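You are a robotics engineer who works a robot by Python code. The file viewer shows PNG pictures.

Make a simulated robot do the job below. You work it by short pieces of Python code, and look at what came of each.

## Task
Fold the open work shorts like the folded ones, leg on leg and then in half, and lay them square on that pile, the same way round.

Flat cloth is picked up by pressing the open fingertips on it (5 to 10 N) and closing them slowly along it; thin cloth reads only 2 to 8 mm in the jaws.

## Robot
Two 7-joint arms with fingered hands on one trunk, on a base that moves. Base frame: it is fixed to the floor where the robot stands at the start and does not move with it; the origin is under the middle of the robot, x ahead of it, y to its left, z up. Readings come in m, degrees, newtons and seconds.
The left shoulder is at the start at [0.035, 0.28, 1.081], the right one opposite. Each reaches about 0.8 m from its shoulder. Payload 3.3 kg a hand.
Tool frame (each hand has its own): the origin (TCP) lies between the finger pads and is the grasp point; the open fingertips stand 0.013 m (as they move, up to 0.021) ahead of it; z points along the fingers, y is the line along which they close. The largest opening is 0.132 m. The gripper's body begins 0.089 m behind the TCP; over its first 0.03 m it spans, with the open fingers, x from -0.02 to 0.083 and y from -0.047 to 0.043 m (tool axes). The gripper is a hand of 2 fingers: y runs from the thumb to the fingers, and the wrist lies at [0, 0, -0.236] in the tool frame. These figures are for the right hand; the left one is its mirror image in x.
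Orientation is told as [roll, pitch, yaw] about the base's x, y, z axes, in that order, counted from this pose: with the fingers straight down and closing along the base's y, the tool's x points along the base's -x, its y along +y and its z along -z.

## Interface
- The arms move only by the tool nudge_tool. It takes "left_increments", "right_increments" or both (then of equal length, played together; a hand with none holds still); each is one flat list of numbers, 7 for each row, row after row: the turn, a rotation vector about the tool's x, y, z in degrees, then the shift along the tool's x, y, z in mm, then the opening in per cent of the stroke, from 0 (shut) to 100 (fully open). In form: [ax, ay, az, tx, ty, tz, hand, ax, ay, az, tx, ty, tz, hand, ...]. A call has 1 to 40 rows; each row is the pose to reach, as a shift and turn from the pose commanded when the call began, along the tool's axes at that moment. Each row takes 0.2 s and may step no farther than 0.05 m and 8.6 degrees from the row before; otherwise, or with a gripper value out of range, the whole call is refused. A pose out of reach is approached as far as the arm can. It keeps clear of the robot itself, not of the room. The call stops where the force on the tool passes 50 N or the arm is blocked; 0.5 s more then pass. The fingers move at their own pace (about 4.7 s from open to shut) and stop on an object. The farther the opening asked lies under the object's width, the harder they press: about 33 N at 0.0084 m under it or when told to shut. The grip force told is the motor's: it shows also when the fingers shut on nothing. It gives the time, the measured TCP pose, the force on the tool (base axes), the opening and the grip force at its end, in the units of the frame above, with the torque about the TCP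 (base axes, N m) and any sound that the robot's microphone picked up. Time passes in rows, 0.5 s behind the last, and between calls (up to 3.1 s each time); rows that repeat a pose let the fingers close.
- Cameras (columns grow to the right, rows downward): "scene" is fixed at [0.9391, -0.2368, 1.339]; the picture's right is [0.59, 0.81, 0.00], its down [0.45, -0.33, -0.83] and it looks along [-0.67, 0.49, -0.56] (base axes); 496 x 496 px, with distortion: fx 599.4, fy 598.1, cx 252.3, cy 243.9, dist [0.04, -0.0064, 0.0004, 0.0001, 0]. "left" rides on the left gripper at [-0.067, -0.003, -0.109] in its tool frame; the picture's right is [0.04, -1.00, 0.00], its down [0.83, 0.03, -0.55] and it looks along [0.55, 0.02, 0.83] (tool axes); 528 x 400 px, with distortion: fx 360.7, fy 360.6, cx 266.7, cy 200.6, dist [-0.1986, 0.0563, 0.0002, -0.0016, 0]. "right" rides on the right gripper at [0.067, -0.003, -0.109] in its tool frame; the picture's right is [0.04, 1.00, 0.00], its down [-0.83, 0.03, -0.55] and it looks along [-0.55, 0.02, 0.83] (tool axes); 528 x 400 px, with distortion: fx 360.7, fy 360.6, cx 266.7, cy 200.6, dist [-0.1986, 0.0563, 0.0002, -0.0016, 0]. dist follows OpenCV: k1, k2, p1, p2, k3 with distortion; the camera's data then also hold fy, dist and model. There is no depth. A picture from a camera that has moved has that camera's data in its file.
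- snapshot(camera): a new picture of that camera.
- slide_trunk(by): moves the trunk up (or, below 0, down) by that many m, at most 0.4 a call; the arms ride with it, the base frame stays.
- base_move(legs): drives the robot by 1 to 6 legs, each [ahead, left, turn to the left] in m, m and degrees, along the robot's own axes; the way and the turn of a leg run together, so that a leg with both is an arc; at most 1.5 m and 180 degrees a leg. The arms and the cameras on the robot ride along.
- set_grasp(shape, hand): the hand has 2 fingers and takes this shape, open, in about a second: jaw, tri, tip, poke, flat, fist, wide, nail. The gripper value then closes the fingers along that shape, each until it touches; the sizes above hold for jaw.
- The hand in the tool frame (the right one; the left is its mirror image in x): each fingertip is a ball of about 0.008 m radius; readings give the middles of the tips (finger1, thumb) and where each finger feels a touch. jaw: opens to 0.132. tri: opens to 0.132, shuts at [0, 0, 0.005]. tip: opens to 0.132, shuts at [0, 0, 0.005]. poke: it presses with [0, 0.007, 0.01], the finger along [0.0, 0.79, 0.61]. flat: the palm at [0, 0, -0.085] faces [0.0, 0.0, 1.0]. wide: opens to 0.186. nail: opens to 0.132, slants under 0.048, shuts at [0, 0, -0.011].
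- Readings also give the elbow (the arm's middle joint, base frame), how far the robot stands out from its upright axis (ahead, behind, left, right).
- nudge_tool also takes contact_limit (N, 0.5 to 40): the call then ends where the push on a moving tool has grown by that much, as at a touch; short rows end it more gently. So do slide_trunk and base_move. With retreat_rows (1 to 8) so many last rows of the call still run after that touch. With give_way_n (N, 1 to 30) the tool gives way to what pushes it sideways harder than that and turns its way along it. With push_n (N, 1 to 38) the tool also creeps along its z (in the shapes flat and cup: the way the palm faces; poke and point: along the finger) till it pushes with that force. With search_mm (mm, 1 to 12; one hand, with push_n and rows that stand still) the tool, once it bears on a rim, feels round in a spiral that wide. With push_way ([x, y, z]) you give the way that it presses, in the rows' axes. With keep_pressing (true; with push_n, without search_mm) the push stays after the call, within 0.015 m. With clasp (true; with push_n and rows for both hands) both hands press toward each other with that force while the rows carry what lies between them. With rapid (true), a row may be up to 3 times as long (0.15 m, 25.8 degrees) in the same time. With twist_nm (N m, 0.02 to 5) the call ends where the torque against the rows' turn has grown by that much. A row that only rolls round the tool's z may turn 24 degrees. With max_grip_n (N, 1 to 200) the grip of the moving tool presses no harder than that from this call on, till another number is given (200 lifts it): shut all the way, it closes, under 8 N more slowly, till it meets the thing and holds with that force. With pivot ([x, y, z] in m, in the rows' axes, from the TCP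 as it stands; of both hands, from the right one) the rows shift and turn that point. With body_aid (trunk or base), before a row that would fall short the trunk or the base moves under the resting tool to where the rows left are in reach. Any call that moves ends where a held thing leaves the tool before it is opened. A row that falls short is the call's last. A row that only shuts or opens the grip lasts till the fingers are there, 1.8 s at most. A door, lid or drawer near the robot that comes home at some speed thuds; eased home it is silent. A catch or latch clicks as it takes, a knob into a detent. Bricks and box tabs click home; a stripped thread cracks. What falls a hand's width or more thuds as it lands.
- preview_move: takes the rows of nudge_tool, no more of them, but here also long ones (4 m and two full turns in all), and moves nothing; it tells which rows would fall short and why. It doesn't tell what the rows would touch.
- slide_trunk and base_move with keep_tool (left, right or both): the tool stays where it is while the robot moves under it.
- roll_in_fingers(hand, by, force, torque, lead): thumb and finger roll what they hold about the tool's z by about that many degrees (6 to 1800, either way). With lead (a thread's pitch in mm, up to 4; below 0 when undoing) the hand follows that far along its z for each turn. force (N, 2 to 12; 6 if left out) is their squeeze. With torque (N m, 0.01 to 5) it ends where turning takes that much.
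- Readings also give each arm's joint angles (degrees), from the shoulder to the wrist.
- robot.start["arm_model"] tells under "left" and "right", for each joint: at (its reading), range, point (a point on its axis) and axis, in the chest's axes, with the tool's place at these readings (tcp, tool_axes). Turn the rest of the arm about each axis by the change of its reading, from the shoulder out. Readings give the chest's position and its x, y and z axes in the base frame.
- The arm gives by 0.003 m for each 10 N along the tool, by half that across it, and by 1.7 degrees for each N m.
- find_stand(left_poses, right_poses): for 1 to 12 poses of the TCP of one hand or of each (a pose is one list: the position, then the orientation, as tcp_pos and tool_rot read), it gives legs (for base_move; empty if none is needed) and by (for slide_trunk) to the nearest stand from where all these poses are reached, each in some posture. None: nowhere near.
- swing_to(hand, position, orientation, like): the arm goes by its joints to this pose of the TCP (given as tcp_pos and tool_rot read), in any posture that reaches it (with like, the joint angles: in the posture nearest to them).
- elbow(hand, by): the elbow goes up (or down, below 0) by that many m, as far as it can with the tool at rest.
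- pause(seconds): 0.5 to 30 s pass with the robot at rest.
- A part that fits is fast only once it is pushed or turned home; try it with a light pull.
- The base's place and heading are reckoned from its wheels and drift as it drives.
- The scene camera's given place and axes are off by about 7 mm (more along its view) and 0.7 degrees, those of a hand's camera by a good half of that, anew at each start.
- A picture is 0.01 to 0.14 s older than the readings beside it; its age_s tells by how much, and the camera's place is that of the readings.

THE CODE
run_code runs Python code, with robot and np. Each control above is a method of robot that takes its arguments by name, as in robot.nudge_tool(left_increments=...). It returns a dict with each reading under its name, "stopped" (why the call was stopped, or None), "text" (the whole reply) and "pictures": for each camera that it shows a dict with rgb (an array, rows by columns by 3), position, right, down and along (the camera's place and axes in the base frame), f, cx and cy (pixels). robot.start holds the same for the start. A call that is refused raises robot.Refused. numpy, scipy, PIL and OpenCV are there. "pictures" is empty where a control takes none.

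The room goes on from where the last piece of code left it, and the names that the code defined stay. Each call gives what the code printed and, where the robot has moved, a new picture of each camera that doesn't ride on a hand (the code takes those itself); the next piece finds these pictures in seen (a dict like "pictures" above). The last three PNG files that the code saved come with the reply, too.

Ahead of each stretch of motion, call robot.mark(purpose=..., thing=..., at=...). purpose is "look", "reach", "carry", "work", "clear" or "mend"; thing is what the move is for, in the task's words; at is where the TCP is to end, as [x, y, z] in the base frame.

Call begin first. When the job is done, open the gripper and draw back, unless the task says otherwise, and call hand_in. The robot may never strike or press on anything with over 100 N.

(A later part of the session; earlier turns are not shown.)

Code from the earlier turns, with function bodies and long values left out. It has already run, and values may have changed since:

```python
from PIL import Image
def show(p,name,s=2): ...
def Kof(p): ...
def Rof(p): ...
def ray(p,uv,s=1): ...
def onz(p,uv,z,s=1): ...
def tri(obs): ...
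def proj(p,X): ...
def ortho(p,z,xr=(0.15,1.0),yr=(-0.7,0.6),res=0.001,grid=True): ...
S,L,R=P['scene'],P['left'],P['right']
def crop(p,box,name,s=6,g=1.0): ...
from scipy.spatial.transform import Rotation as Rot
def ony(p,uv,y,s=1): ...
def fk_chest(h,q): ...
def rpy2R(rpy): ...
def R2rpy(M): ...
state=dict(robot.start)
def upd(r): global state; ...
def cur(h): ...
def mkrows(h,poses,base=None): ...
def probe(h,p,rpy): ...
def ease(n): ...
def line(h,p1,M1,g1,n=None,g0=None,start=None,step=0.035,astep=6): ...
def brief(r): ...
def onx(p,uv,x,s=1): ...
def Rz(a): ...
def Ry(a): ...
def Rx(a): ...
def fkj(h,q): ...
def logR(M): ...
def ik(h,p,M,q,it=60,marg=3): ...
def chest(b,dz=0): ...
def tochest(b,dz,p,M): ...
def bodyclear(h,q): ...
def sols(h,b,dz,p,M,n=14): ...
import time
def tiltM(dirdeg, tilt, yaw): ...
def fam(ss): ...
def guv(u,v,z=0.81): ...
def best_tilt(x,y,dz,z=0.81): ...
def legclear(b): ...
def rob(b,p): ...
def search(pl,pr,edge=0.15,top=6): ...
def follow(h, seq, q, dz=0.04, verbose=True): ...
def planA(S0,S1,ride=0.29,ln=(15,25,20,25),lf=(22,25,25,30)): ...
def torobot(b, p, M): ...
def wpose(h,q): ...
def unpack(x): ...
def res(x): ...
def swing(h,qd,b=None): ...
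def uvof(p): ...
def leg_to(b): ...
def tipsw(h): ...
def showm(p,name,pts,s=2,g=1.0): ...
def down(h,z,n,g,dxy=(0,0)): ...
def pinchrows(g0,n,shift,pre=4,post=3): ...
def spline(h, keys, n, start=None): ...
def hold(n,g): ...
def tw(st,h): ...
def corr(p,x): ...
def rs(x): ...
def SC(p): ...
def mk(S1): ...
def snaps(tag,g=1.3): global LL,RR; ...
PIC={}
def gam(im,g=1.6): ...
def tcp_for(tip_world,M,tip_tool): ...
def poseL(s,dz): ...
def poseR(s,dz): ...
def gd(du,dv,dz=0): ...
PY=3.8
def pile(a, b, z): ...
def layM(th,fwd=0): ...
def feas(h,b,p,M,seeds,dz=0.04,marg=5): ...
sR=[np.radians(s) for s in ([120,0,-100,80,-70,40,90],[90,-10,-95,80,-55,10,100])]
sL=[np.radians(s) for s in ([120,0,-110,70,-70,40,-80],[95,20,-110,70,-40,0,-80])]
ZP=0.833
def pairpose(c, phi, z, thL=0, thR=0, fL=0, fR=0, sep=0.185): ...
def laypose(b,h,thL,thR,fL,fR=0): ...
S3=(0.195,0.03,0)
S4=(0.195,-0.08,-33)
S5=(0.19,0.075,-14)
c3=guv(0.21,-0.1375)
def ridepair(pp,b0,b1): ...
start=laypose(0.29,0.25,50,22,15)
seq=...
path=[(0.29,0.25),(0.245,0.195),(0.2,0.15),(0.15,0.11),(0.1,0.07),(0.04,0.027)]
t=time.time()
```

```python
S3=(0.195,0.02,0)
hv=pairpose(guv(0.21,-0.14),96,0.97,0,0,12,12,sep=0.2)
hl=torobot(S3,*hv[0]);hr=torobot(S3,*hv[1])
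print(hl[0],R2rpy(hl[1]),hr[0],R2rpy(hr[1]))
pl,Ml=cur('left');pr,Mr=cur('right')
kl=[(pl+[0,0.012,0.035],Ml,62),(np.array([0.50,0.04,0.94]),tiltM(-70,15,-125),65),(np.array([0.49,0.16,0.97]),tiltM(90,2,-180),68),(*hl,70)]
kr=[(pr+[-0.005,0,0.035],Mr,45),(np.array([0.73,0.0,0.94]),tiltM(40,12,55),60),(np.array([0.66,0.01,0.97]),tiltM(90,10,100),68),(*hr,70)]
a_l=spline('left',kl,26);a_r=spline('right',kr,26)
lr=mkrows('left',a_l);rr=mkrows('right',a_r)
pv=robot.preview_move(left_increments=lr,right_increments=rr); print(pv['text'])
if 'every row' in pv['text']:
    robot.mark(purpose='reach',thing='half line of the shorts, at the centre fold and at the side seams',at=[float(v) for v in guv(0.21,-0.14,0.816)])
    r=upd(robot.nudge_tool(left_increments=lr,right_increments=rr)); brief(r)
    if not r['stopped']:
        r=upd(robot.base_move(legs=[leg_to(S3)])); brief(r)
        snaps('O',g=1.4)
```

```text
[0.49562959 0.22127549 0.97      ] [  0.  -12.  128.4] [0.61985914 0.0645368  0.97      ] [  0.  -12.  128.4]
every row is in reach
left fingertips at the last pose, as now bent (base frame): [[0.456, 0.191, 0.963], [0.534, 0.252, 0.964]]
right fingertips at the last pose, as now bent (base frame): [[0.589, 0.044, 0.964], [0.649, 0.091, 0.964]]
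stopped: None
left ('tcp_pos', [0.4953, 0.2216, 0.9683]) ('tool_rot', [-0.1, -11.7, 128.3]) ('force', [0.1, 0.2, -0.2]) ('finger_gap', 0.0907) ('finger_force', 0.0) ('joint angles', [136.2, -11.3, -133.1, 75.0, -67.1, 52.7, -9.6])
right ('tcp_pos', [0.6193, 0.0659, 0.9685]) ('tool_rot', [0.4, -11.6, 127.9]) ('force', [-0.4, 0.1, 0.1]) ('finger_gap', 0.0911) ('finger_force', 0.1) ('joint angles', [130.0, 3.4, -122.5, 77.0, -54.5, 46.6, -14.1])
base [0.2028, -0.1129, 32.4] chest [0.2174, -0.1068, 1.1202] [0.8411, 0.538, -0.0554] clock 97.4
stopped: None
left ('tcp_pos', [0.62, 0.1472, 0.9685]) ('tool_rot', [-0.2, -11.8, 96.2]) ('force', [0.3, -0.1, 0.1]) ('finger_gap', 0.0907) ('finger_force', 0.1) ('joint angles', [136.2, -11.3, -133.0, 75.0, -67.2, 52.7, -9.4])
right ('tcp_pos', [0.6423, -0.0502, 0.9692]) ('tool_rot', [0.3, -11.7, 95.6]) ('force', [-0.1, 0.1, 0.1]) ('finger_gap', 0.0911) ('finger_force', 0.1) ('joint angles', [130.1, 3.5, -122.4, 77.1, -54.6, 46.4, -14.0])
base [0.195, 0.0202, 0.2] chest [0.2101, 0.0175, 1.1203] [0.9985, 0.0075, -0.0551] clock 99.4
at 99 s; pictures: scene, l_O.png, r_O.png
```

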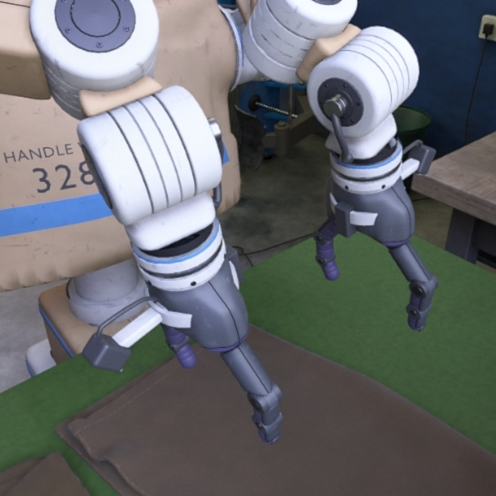

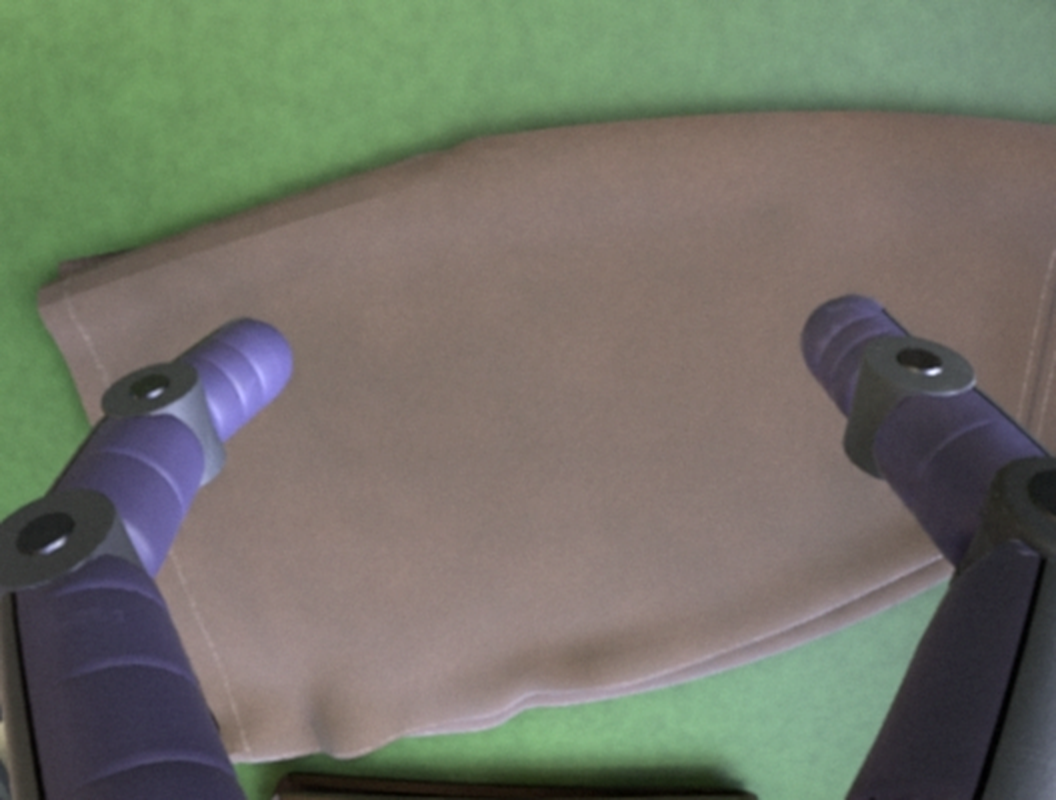

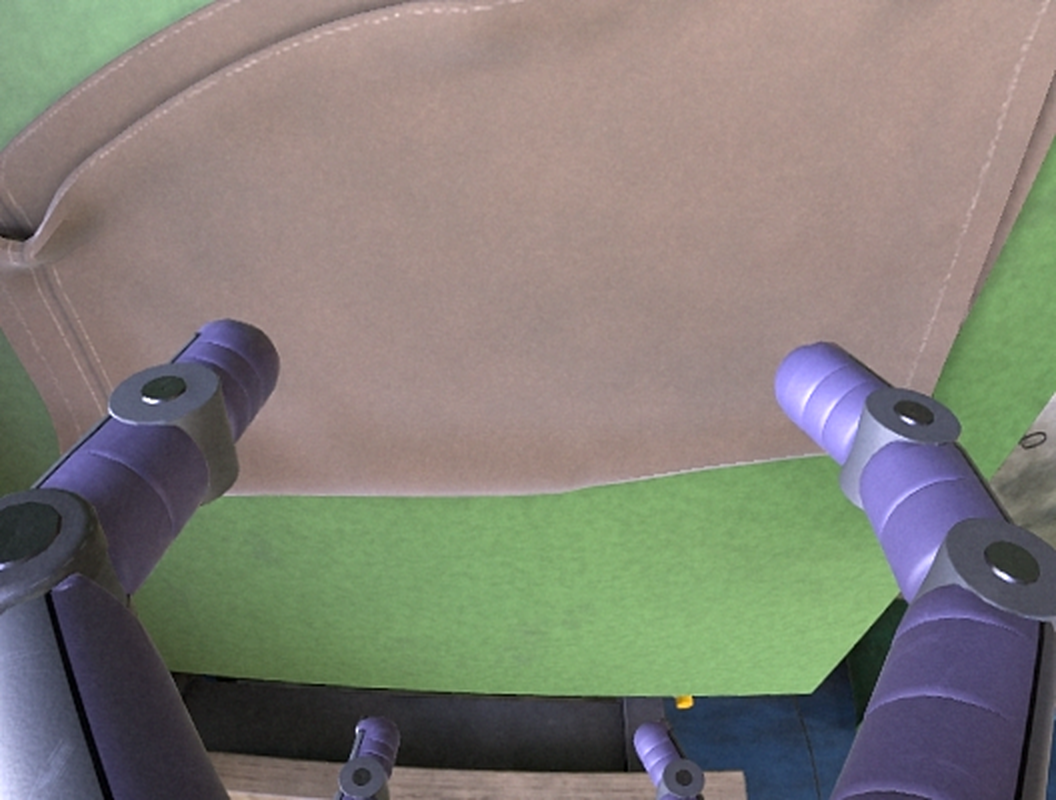

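```python
LO,RO=PIC['O'];So=seen['scene']
kw=dict(xr=(0.38,0.95),yr=(-0.2,0.28),res=0.001)
Image.fromarray(np.hstack([gam(ortho(SC(So),0.812,**kw),1.9),gam(ortho(LO,0.812,**kw),1.3),gam(ortho(RO,0.812,**kw),1.3)])).save('cmp.png')
for nm,p_,uv,z in [('top inner corner',LO,(38,292),.812),('bot inner corner',LO,(60,262),.807),('crotch',LO,(462,143),.81),('fold',LO,(760,110),.81),('fold',LO,(1050,123),.812),('top notch',LO,(525,692),.818),('bot notch',LO,(525,708),.808),('top hem stitch',LO,(247,752),.815),('wb seam',LO,(1050,350),.812),
  ('crotch',RO,(560,492),.815),('fold',RO,(240,494),.818),('table corner',RO,(812,692),.802),('wb top',RO,(35,375),.812),('top edge',RO,(370,12),.815),('top edge',RO,(200,80),.815),('bot edge',RO,(215,0),.808),('hem',RO,(1050,90),.812),('pile low',LO,(290,775),.815)]:
    p=onz(p_,uv,z,2);print(nm,p.round(3),uvof(p))
print('table corner at start',onz(L,(376,322),.802,2).round(3),onz(SC(S),(730,423),.802,2).round(3))
```

```text
top inner corner [0.408 0.116 0.812] [-0.002 -0.041]
bot inner corner [0.418 0.128 0.807] [ 0.009 -0.03 ]
crotch [0.59  0.181 0.81 ] [ 0.187 -0.001]
fold [0.7   0.203 0.81 ] [0.299 0.006]
fold [0.823 0.215 0.812] [0.423 0.002]
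top notch [ 0.63  -0.074  0.818] [ 0.192 -0.258]
bot notch [ 0.631 -0.095  0.808] [ 0.191 -0.28 ]
top hem stitch [ 0.478 -0.142  0.815] [ 0.032 -0.305]
wb seam [0.852 0.121 0.812] [ 0.439 -0.095]
crotch [0.595 0.179 0.815] [ 0.192 -0.003]
fold [0.777 0.206 0.818] [ 0.376 -0.001]
table corner [0.296 0.479 0.802] [-0.064  0.335]
wb top [0.881 0.131 0.812] [ 0.468 -0.09 ]
top edge [ 0.699 -0.063  0.815] [ 0.261 -0.257]
top edge [ 0.76  -0.035  0.815] [ 0.326 -0.237]
bot edge [ 0.754 -0.061  0.808] [ 0.317 -0.263]
hem [ 0.449 -0.082  0.812] [ 0.011 -0.241]
pile low [ 0.501 -0.157  0.815] [ 0.053 -0.324]
table corner at start [0.303 0.479 0.802] [0.302 0.478 0.802]
at 99 s; pictures: cmp.png
```

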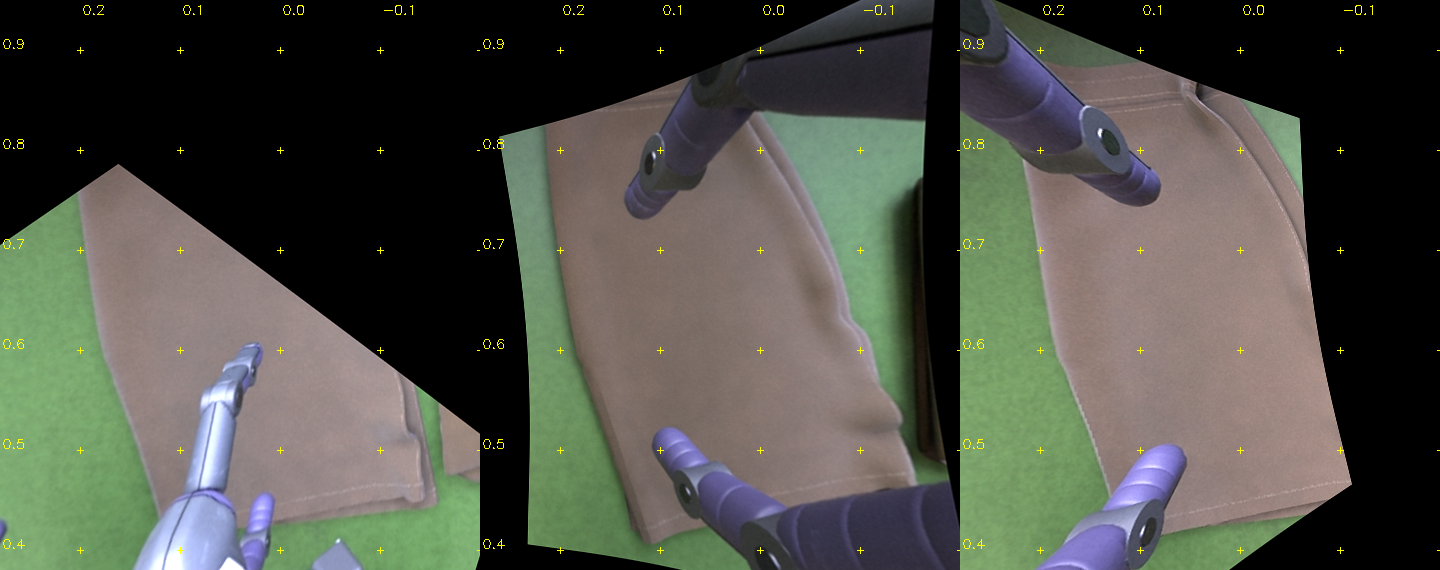

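```python
PHI=97.5
pp=pairpose(guv(0.219,-0.134),PHI,0.8146,0,0,12,12,sep=0.184)
pp=[(tcp_for(p,M,[0,0,0.005]),M) for p,M in pp]
a_l=spline('left',[(pp[0][0]+[0,0,0.04],pp[0][1],70),(*pp[0],70)],10);a_r=spline('right',[(pp[1][0]+[0,0,0.04],pp[1][1],70),(*pp[1],70)],10)
lr=mkrows('left',a_l);rr=mkrows('right',a_r)
pv=robot.preview_move(left_increments=lr,right_increments=rr); print(pv['text'])
if 'every row' in pv['text']:
    r=upd(robot.nudge_tool(left_increments=lr,right_increments=rr)); brief(r)
    for h in ('left','right'): print(h,[(t.round(4),uvof(t)) for t in tipsw(h)])
    snaps('P',g=1.4)
```

```text
every row is in reach
left fingertips at the last pose, as now bent (base frame): [[0.574, 0.137, 0.814], [0.683, 0.151, 0.815]]
right fingertips at the last pose, as now bent (base frame): [[0.6, -0.044, 0.813], [0.707, -0.03, 0.814]]
stopped: None
left ('tcp_pos', [0.6278, 0.1435, 0.8194]) ('tool_rot', [0.1, -11.9, 97.5]) ('force', [0.5, 0.0, 0.3]) ('finger_gap', 0.0909) ('finger_force', 0.1) ('joint angles', [112.6, -10.7, -130.1, 71.3, -66.8, 31.2, -4.7])
right ('tcp_pos', [0.654, -0.0385, 0.8193]) ('tool_rot', [-0.1, -12.1, 97.4]) ('force', [-0.3, 0.4, 0.2]) ('finger_gap', 0.093) ('finger_force', 0.0) ('joint angles', [110.6, 1.0, -126.4, 74.4, -46.2, 29.9, -15.8])
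base [0.1949, 0.02, 0.3] chest [0.2106, 0.0178, 1.1212] [0.9984, 0.0085, -0.0553] clock 102.5
left [(array([0.5741, 0.1373, 0.8148]), array([ 0.165, -0.042])), (array([0.682 , 0.1521, 0.8156]), array([ 0.274, -0.042]))]
right [(array([ 0.5998, -0.0442,  0.8138]), array([ 0.166, -0.225])), (array([ 0.7083, -0.0304,  0.814 ]), array([ 0.276, -0.226]))]
at 103 s; pictures: scene, l_P.png, r_P.png
```

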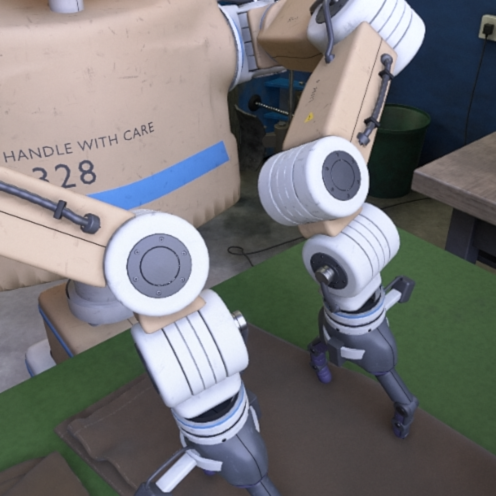

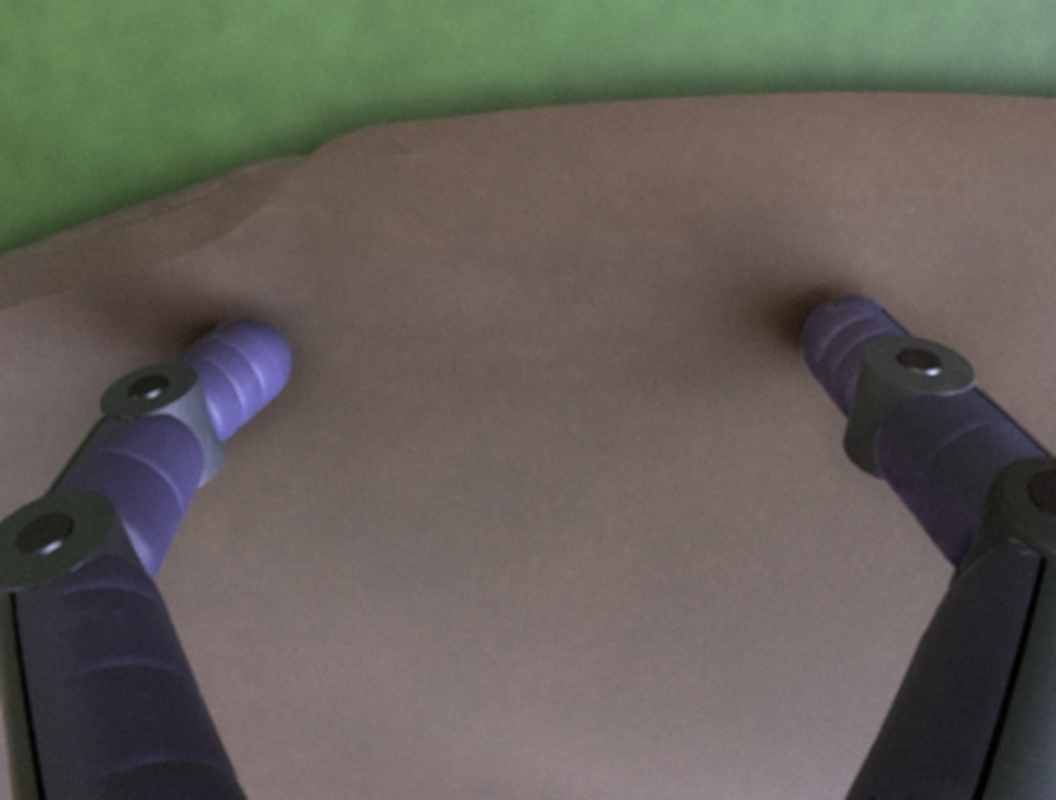

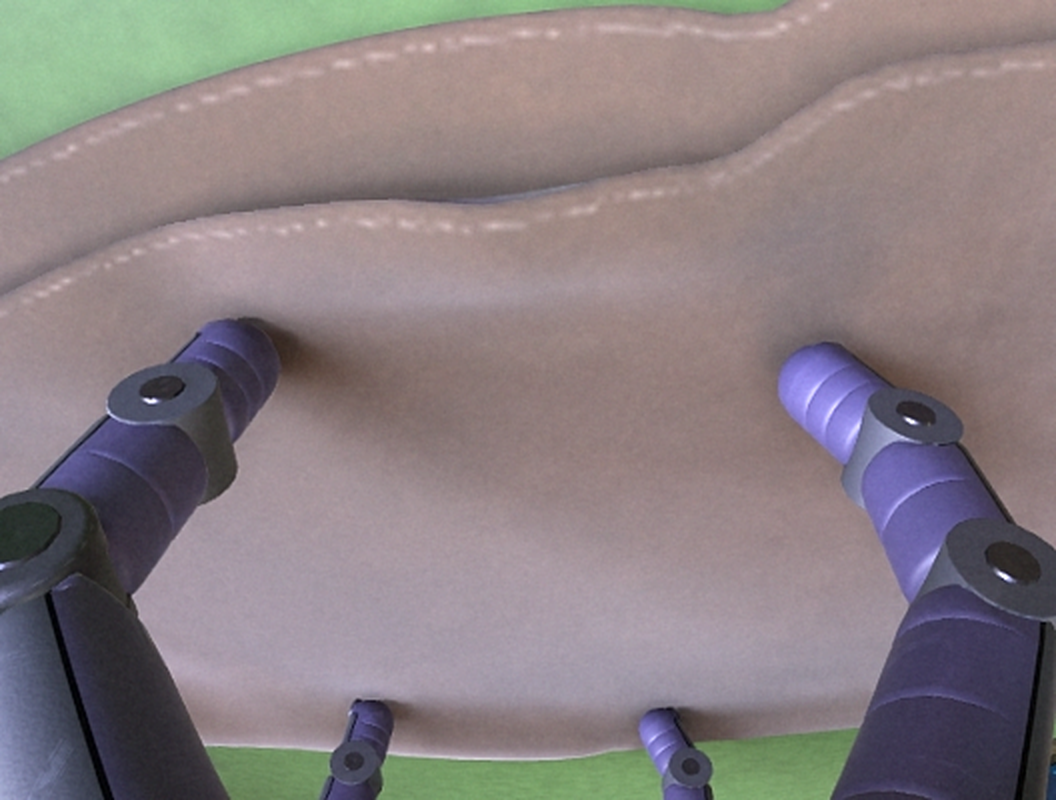

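```python
robot.mark(purpose='work',thing='pinch up the half line through both legs',at=[float(v) for v in guv(0.219,-0.134,0.815)])
r=upd(robot.nudge_tool(left_increments=pinchrows(70,21,0,pre=5,post=3),right_increments=pinchrows(70,21,0,pre=5,post=3),push_n=8)); brief(r); print(r['left_fingertips'],r['right_fingertips'])
snaps('Q',g=1.4)
```

```text
stopped: None
left ('tcp_pos', [0.6285, 0.1446, 0.8149]) ('tool_rot', [-0.1, -11.8, 97.5]) ('force', [0.8, -1.1, 8.4]) ('finger_gap', 0.018) ('finger_force', 33.1) ('joint angles', [111.8, -10.5, -130.3, 71.0, -66.6, 30.5, -4.8])
right ('tcp_pos', [0.6539, -0.0365, 0.8148]) ('tool_rot', [-0.4, -12.1, 97.5]) ('force', [1.2, 0.5, 7.7]) ('finger_gap', 0.0166) ('finger_force', 33.3) ('joint angles', [109.8, 0.7, -126.3, 73.9, -46.0, 29.1, -16.0])
base [0.1949, 0.02, 0.3] chest [0.2096, 0.0174, 1.1213] [0.9985, 0.0086, -0.0544] clock 114.5
[[0.0, 0.0108, 0.0018], [-0.0004, -0.0119, 0.0024]] [[0.0003, 0.0102, 0.0021], [-0.0008, -0.0115, 0.0022]]
at 115 s; pictures: scene, l_Q.png, r_Q.png
```

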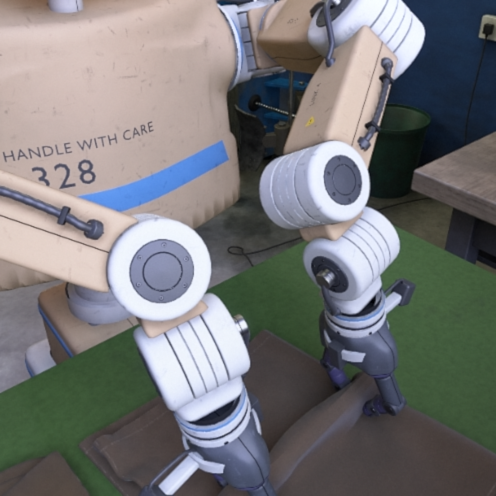

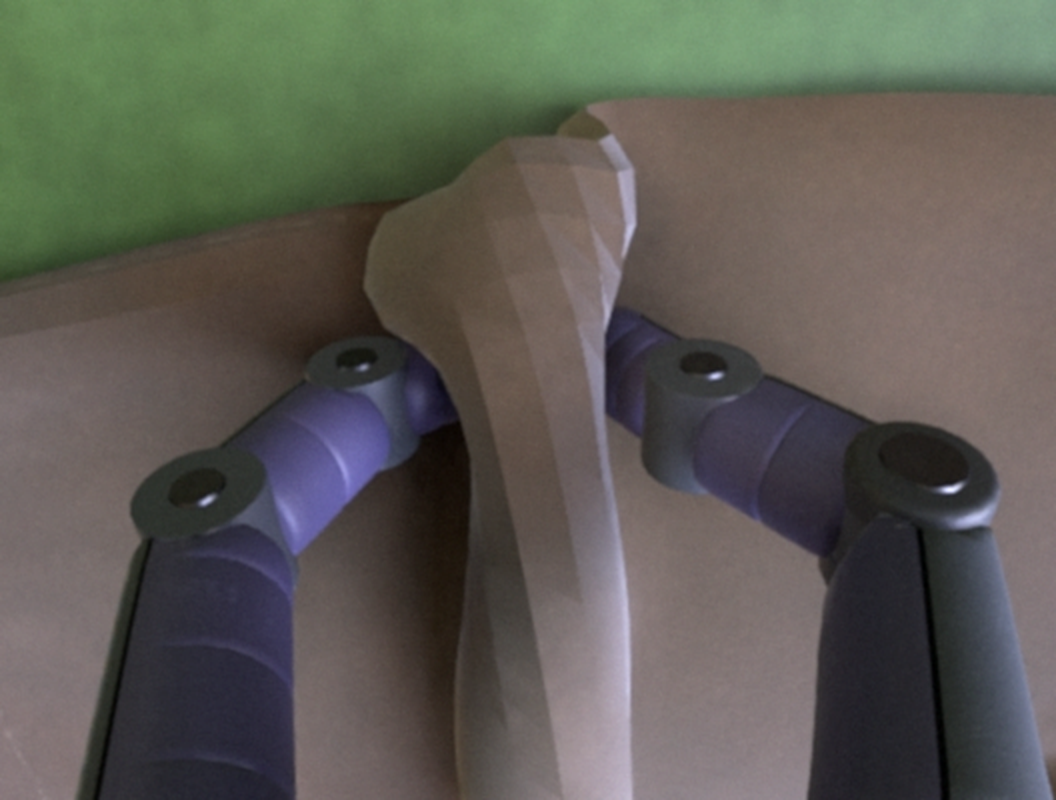

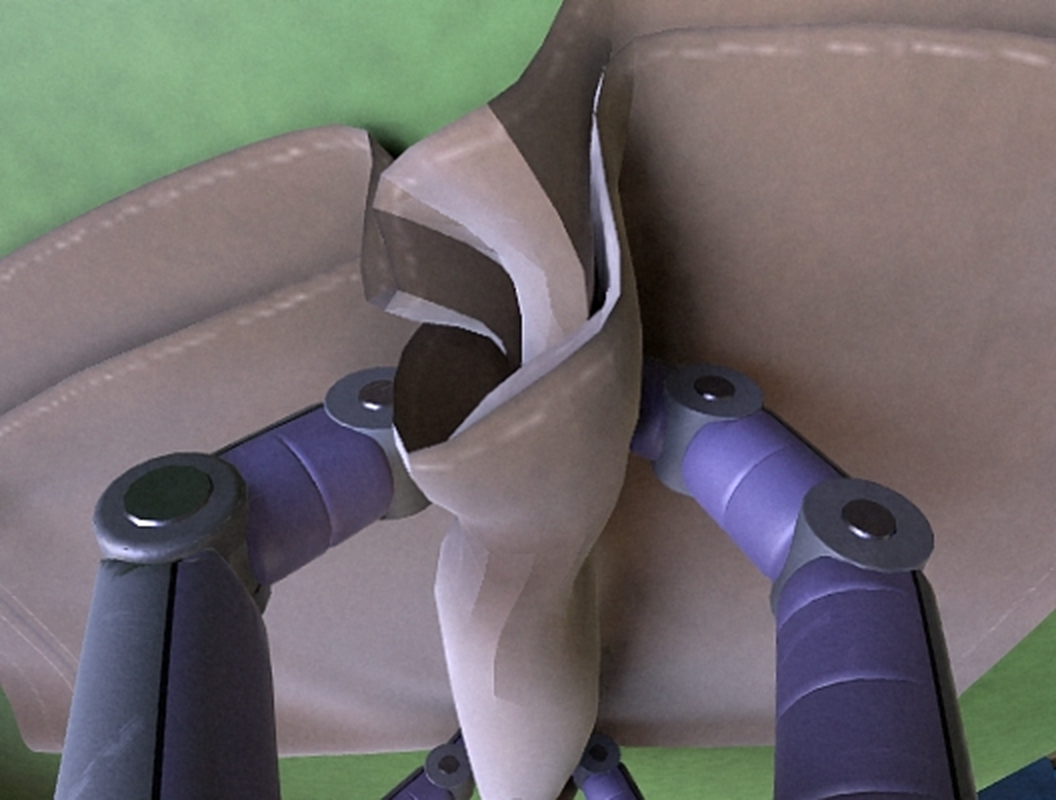

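```python
S4=(0.2,-0.085,-26);S5=(0.195,0.035,-16)
pl,Ml=cur('left');pr,Mr=cur('right'); SEP=float(np.linalg.norm(pl-pr)); c3=(pl+pr)/2; print(SEP,c3,np.degrees(np.arctan2(*(pl-pr)[1::-1])))
def laypose(b,h,thL,thR,fL,fR=0,a=0.134): return pairpose(pile(a,b,0),PY,ZP+h,thL,thR,fL,fR,sep=SEP)
b3=tuple(state['robot x, y, heading'])
start=laypose(0.285,0.255,56,25,15,15)
rot=ridepair(start,S4,b3); cr=(rot[0][0]+rot[1][0])/2; phr=PY-S4[2]+b3[2]; print(cr,phr)
def liftpose(s,z): 
    return pairpose(c3+(cr-c3)*s,98+(phr-98)*s,z,56*s,25*s,12+3*s,12+3*s,sep=SEP)
zs=0.815+(1.035-0.815)*ease(14)
P1=[liftpose(0,z) for z in zs]
ss=ease(16)
P2=[liftpose(s,1.035+(ZP+0.255-1.035)*min(1,s*1.6)) for s in ss]
def both(PP,g=0): return dict(left_increments=mkrows('left',[(*a[0],g) for a in PP]),right_increments=mkrows('right',[(*a[1],g) for a in PP]))
print(robot.preview_move(**both(P1+P2))['text'][:900])
robot.mark(purpose='work',thing='fold the shorts in half by lifting them at the half line',at=[float(c3[0]),float(c3[1]),1.035])
pv=robot.preview_move(**both(P1))
if 'every row' in pv['text']:
    r=upd(robot.nudge_tool(**both(P1))); brief(r); snaps('R',g=1.4)
```

```text
0.18287257858957423 [0.6412  0.05405 0.81485] 97.98388345234866
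[ 0.7576578  -0.10260348  1.088     ] 30.1
left hand would fall short: row 9, 10, 11, 12, 13, 14, 15, 16, 17, 18, 19, 20, 21, 22, 23, 24, 25, 26 (row 9: the arm would meet the robot's body; short by 0.007 m and 0.0 degrees; another posture of the arm reaches the last pose; with body_aid the robot looks for a place from which the rows are in reach)
left fingertips at the last pose, as now bent (base frame): [[0.837, -0.052, 1.074], [0.839, -0.066, 1.093]]
right fingertips at the last pose, as now bent (base frame): [[0.676, -0.14, 1.078], [0.684, -0.158, 1.087]]
at 116 s; pictures: scene
```

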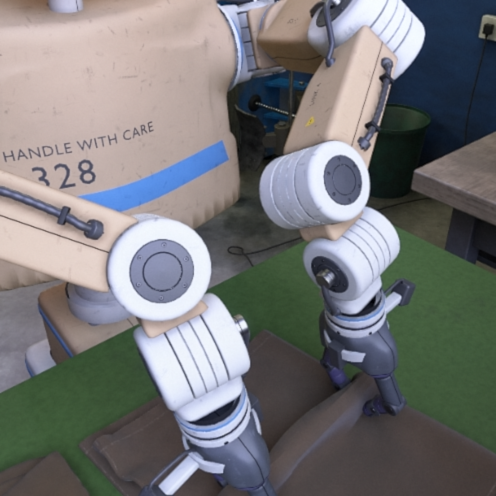

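```python
def tryit(PP):
    t=robot.preview_move(**both(PP))['text'].split('fingertips')[0]
    return t.replace('with body_aid the robot looks for a place from which the rows are in reach','')[:420]
def liftpath(fLm,fRm,z1=1.02,dy=0,dx=0,n1=12,n2=18,dphi=0):
    out=[]
    for s in ease(n1):
        k=min(1,s*1.5)
        out.append(pairpose(c3+np.array([dx,dy,0])*s*s,98+dphi*s*s,0.815+(z1-0.815)*s,0,0,12+(fLm-12)*k,12+(fRm-12)*k,sep=SEP))
    c1=c3+[dx,dy,0]
    for s in ease(n2):
        out.append(pairpose(c1+(cr-c1)*s,98+dphi+(phr-98-dphi)*s,z1+(ZP+0.255-z1)*min(1,s*1.6),56*s,25*s,fLm+(15-fLm)*s,fRm+(15-fRm)*s,sep=SEP))
    return out
for a in [dict(fLm=0,fRm=12),dict(fLm=-8,fRm=15),dict(fLm=0,fRm=12,dy=0.02),dict(fLm=0,fRm=15,dphi=-10)]:
    print(a,tryit(liftpath(**a)))
```

```text
{'fLm': 0, 'fRm': 12} every row is in reach
left 
{'fLm': -8, 'fRm': 15} every row is in reach
left 
{'fLm': 0, 'fRm': 12, 'dy': 0.02} every row is in reach
left 
{'fLm': 0, 'fRm': 15, 'dphi': -10} every row is in reach
left
at 116 s; pictures: scene
```

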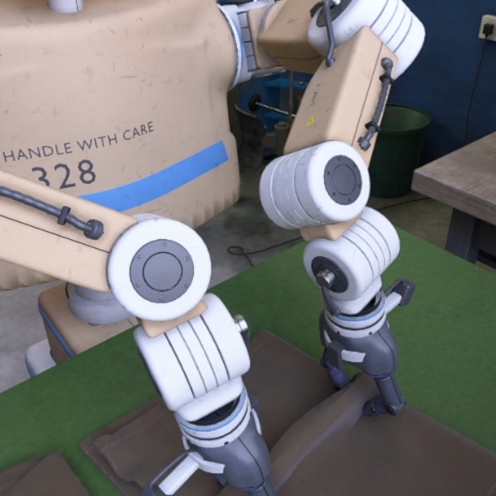

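```python
for fl in (5,2,0):
    PP=liftpath(fl,12,z1=1.025,n1=14)
    t=tryit(PP); print(fl,t)
    if 'every row' in t: break
r=upd(robot.nudge_tool(**both(PP[:14]))); brief(r); print(r['left_fingertips'],r['right_fingertips']); snaps('R',g=1.4)
```

```text
5 every row is in reach
left 
stopped: None
left ('tcp_pos', [0.6279, 0.1445, 1.0222]) ('tool_rot', [0.2, -5.3, 98.1]) ('force', [0.2, -0.3, -1.4]) ('finger_gap', 0.018) ('finger_force', 32.8) ('joint angles', [139.5, -8.7, -131.4, 67.8, -73.2, 59.0, -17.6])
right ('tcp_pos', [0.6547, -0.0357, 1.0214]) ('tool_rot', [0.5, -12.0, 98.0]) ('force', [-0.4, 0.7, -1.0]) ('finger_gap', 0.0159) ('finger_force', 33.0) ('joint angles', [134.1, -4.4, -127.1, 62.2, -58.0, 60.6, -22.8])
base [0.1949, 0.02, 0.3] chest [0.2104, 0.0179, 1.1209] [0.9984, 0.0085, -0.0553] clock 119.7
[[-0.0004, 0.0099, 0.0019], [-0.0004, -0.0119, 0.0024]] [[0.0003, 0.0102, 0.0021], [-0.0008, -0.0115, 0.0022]]
at 120 s; pictures: scene, l_R.png, r_R.png
```

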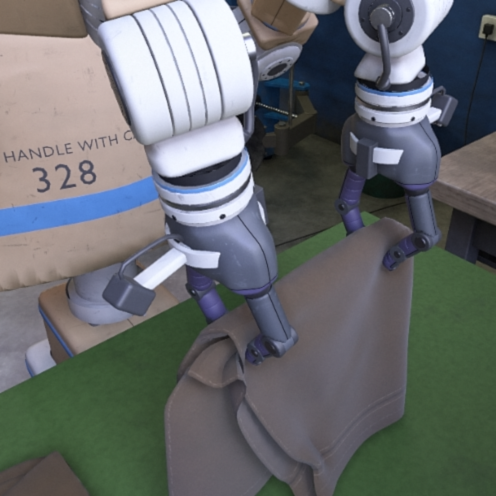

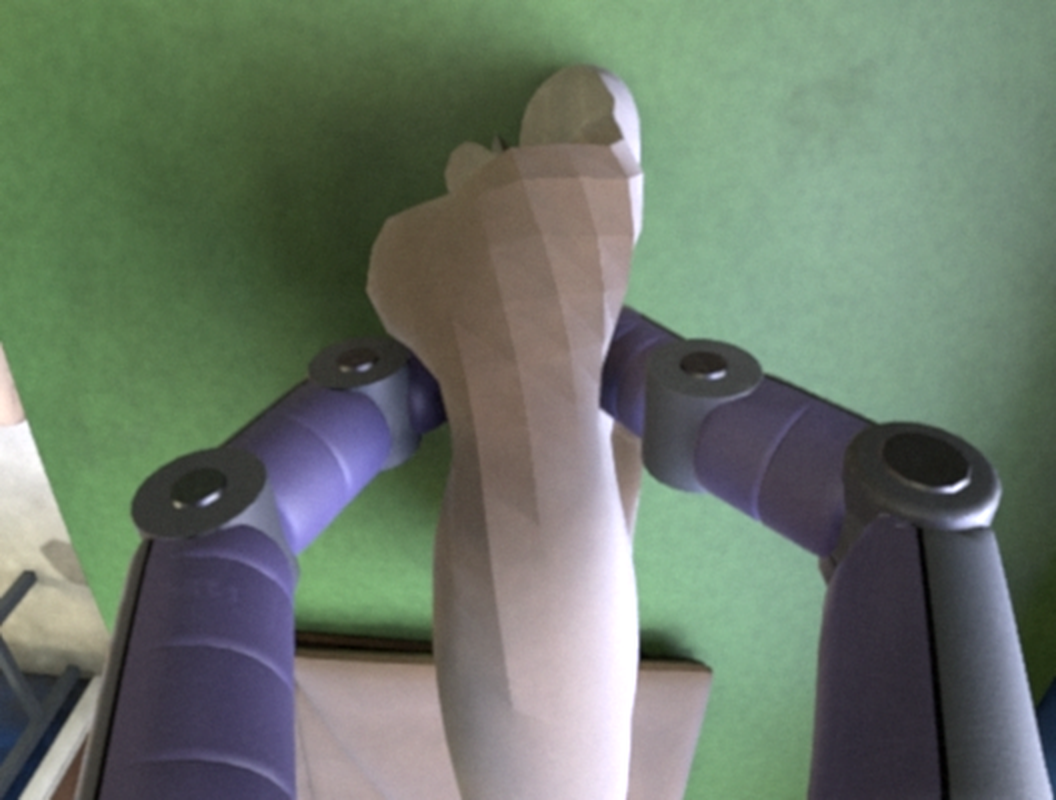

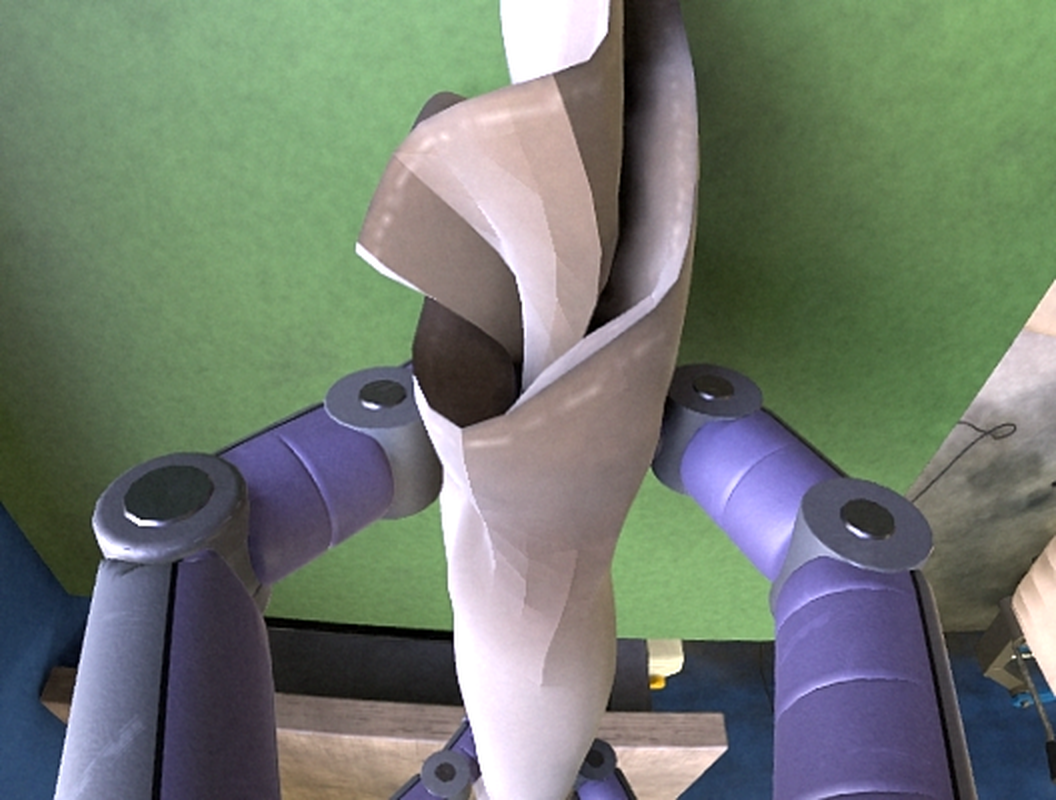

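```python
robot.mark(purpose='carry',thing='the folded shorts to the pile',at=[float(v) for v in pile(0.134,0.04,0.86)])
t=tryit(PP[14:]);print(t)
if 'every row' in t:
    r=upd(robot.nudge_tool(**both(PP[14:]))); brief(r)
    Ss=robot.snapshot(camera='scene')['pictures']['scene']; snaps('S',g=1.4)
    print(leg_to(S4))
```

```text
every row is in reach
left 
stopped: None
left ('tcp_pos', [0.8368, -0.0572, 1.0882]) ('tool_rot', [-56.1, -14.8, 30.3]) ('force', [-1.0, -0.8, -1.1]) ('finger_gap', 0.017) ('finger_force', 34.0) ('joint angles', [121.4, -5.4, -126.6, 49.7, -13.2, 23.2, -66.4])
right ('tcp_pos', [0.678, -0.1484, 1.0878]) ('tool_rot', [-25.1, -15.1, 30.1]) ('force', [1.0, 0.0, -1.5]) ('finger_gap', 0.0149) ('finger_force', 32.2) ('joint angles', [150.4, -2.3, -125.9, 83.9, -73.5, 33.2, 47.2])
base [0.1949, 0.02, 0.3] chest [0.2107, 0.0177, 1.1197] [0.9984, 0.0085, -0.0559] clock 125.2
[0.028574410513224867, -0.10213037039458417, -26.3]
at 126 s; pictures: scene, l_S.png, r_S.png
```

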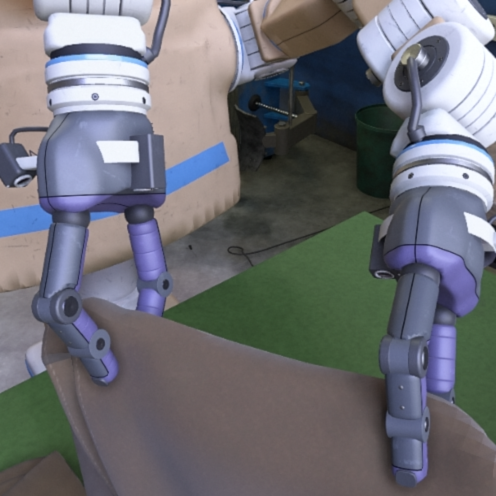

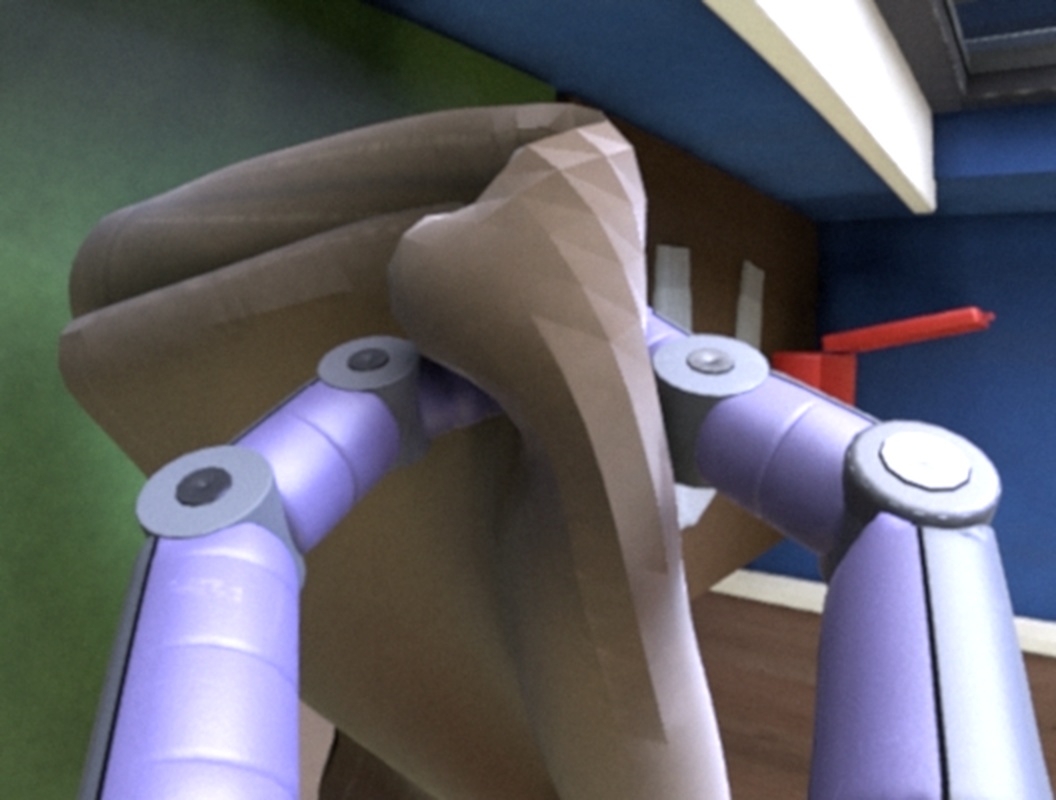

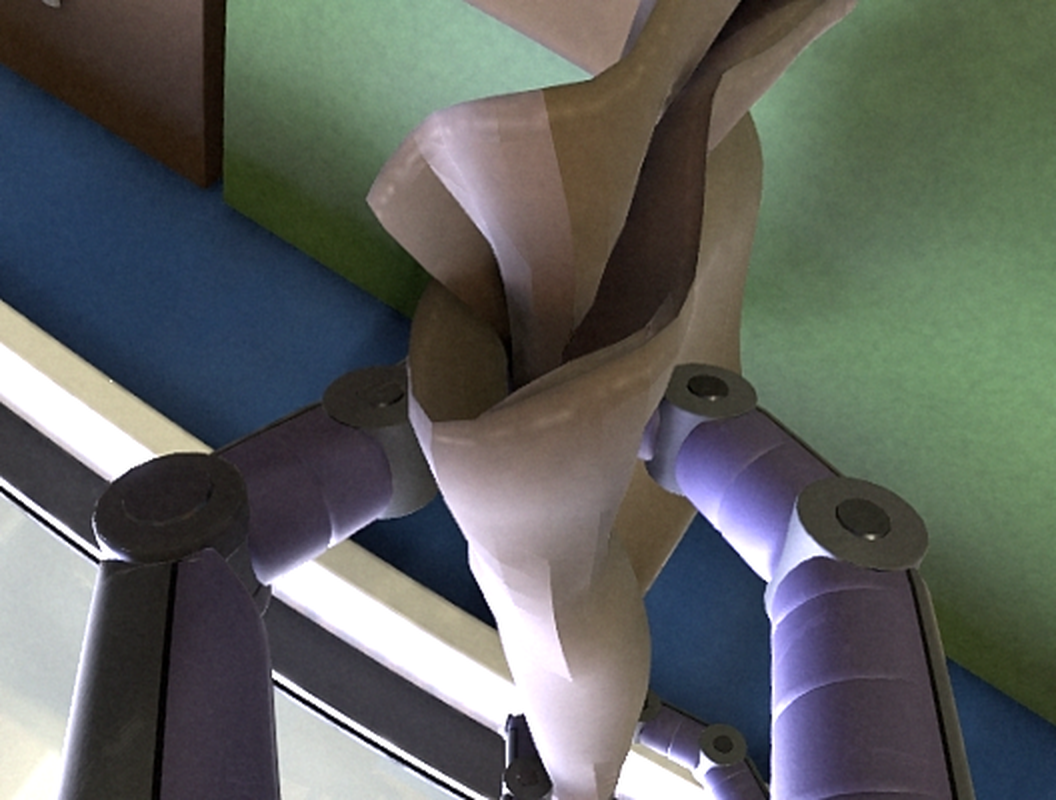

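```python
r=upd(robot.base_move(legs=[leg_to(S4)])); brief(r); snaps('T',g=1.4)
def pab(p):
    t=np.radians(PY);d=np.array(p[:2])-[0.765,-0.151]; return np.round([-d[0]*np.cos(t)-d[1]*np.sin(t),d[0]*np.sin(t)-d[1]*np.cos(t)],3)
print(pab(cur('left')[0]),pab(cur('right')[0]))
outl=[pile(0,0,ZP),pile(0.273,0,ZP),pile(0,0.266,ZP),pile(0.19,0.266,ZP),pile(0.287,0.2,0.825)]
showm(LL,'l_T.png',outl,g=1.4);showm(RR,'r_T.png',outl,g=1.4)
```

```text
stopped: None
left ('tcp_pos', [0.7405, -0.4401, 1.0891]) ('tool_rot', [-56.1, -14.8, 3.9]) ('force', [-1.1, -0.4, -1.2]) ('finger_gap', 0.017) ('finger_force', 33.2) ('joint angles', [121.5, -5.4, -126.6, 49.7, -13.3, 23.2, -66.4])
right ('tcp_pos', [0.5581, -0.4516, 1.0877]) ('tool_rot', [-25.1, -15.1, 3.7]) ('force', [0.8, -0.5, -1.8]) ('finger_gap', 0.0149) ('finger_force', 32.5) ('joint angles', [150.4, -2.3, -126.0, 83.8, -73.5, 33.2, 47.1])
base [0.1982, -0.0873, -25.9] chest [0.2131, -0.0948, 1.1197] [0.8982, -0.4359, -0.056] clock 128.5
[0.044 0.287] [0.226 0.286]
at 129 s; pictures: scene, l_T.png, r_T.png
```

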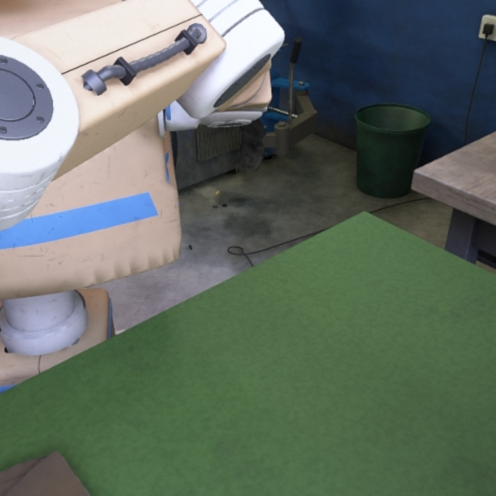

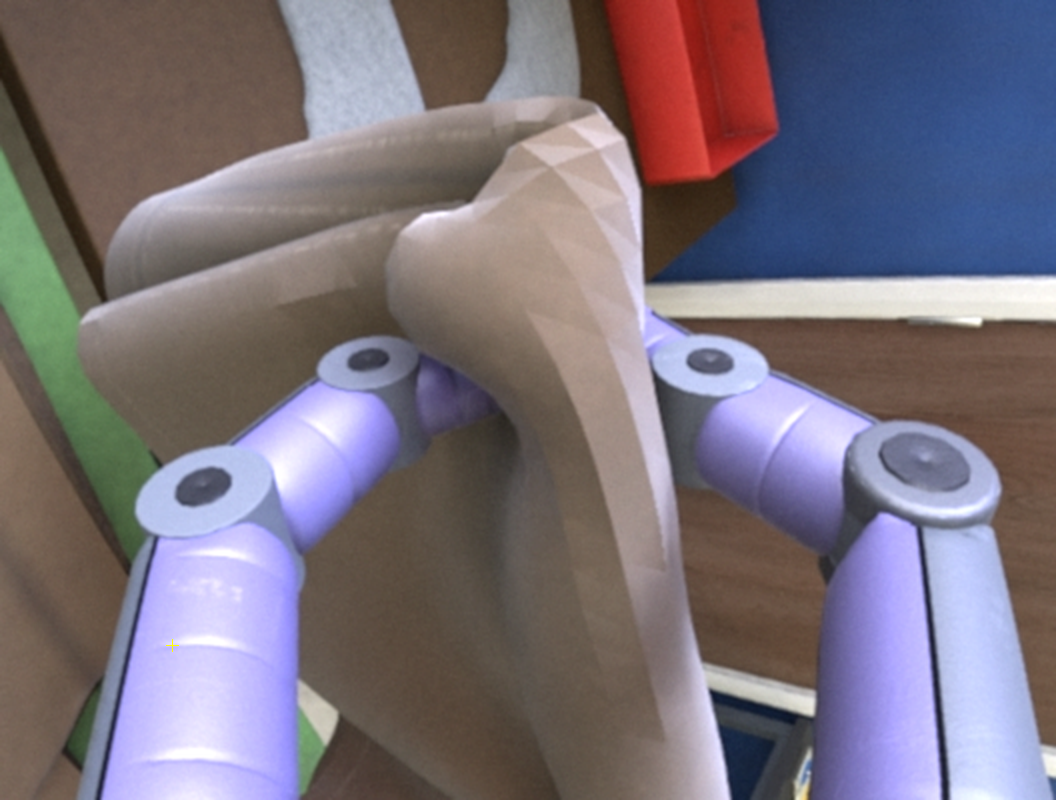

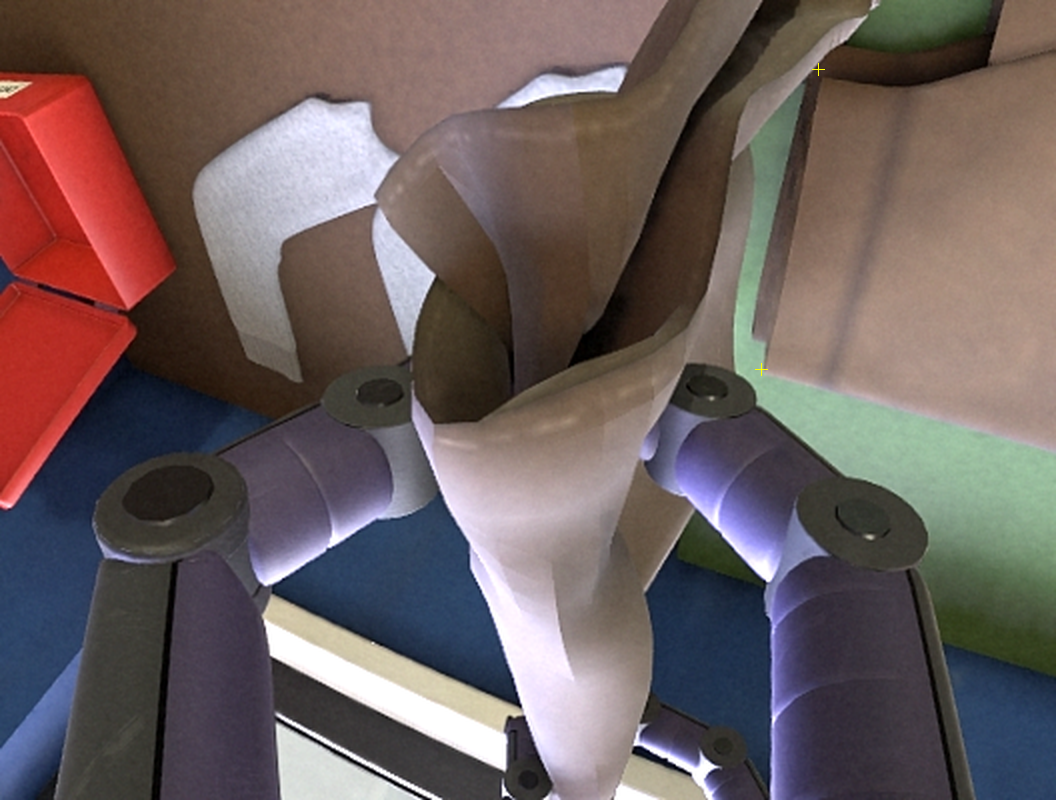

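```python
from scipy.interpolate import PchipInterpolator
def laypath(keys,n):
    K=np.array(keys,float); t=np.r_[0,np.cumsum(np.hypot(np.diff(K[:,0]),np.diff(K[:,1])))]; f=PchipInterpolator(t/t[-1],K)
    s_=np.arange(1,n+1)/n; s_=0.7*s_+0.3*(3*s_**2-2*s_**3)
    return [laypose(*f(min(s,1))[:6],a=f(min(s,1))[6]) for s in s_]
for thR in (22,18,12):
    PP=laypath([(0.2865,0.255,56,25,15,15,0.135),(0.262,0.205,56,25,15,15,0.135),(0.215,0.155,56,24,15,15,0.135),(0.15,0.103,56,thR,15,15,0.135)],16)
    t=tryit(PP);print(thR,t)
    if 'every row' in t:
        r=upd(robot.nudge_tool(**both(PP))); brief(r); snaps('U',g=1.4)
        showm(LL,'l_U.png',outl,g=1.4);showm(RR,'r_U.png',outl,g=1.4); break
```

```text
22 right hand would fall short: row 14, 16 (row 14: the arm would meet the robot's body; short by 0.008 m and 0.0 degrees; the last pose is in reach with the trunk moved by -0.05 m; )
left 
18 every row is in reach
left 
stopped: None
left ('tcp_pos', [0.7314, -0.3034, 0.9358]) ('tool_rot', [-56.2, -14.8, 4.0]) ('force', [-0.9, -0.3, -0.4]) ('finger_gap', 0.017) ('finger_force', 32.9) ('joint angles', [110.5, 25.1, -123.9, 93.7, -8.5, -6.1, -86.8])
right ('tcp_pos', [0.5494, -0.315, 0.9355]) ('tool_rot', [-18.1, -15.0, 3.9]) ('force', [0.5, -0.3, -1.1]) ('finger_gap', 0.0149) ('finger_force', 33.5) ('joint angles', [133.7, -12.0, -114.0, 96.6, -68.6, 17.6, 77.3])
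base [0.1982, -0.0871, -25.9] chest [0.2136, -0.0929, 1.1191] [0.8984, -0.4356, -0.0559] clock 136.9
at 137 s; pictures: scene, l_U.png, r_U.png
```

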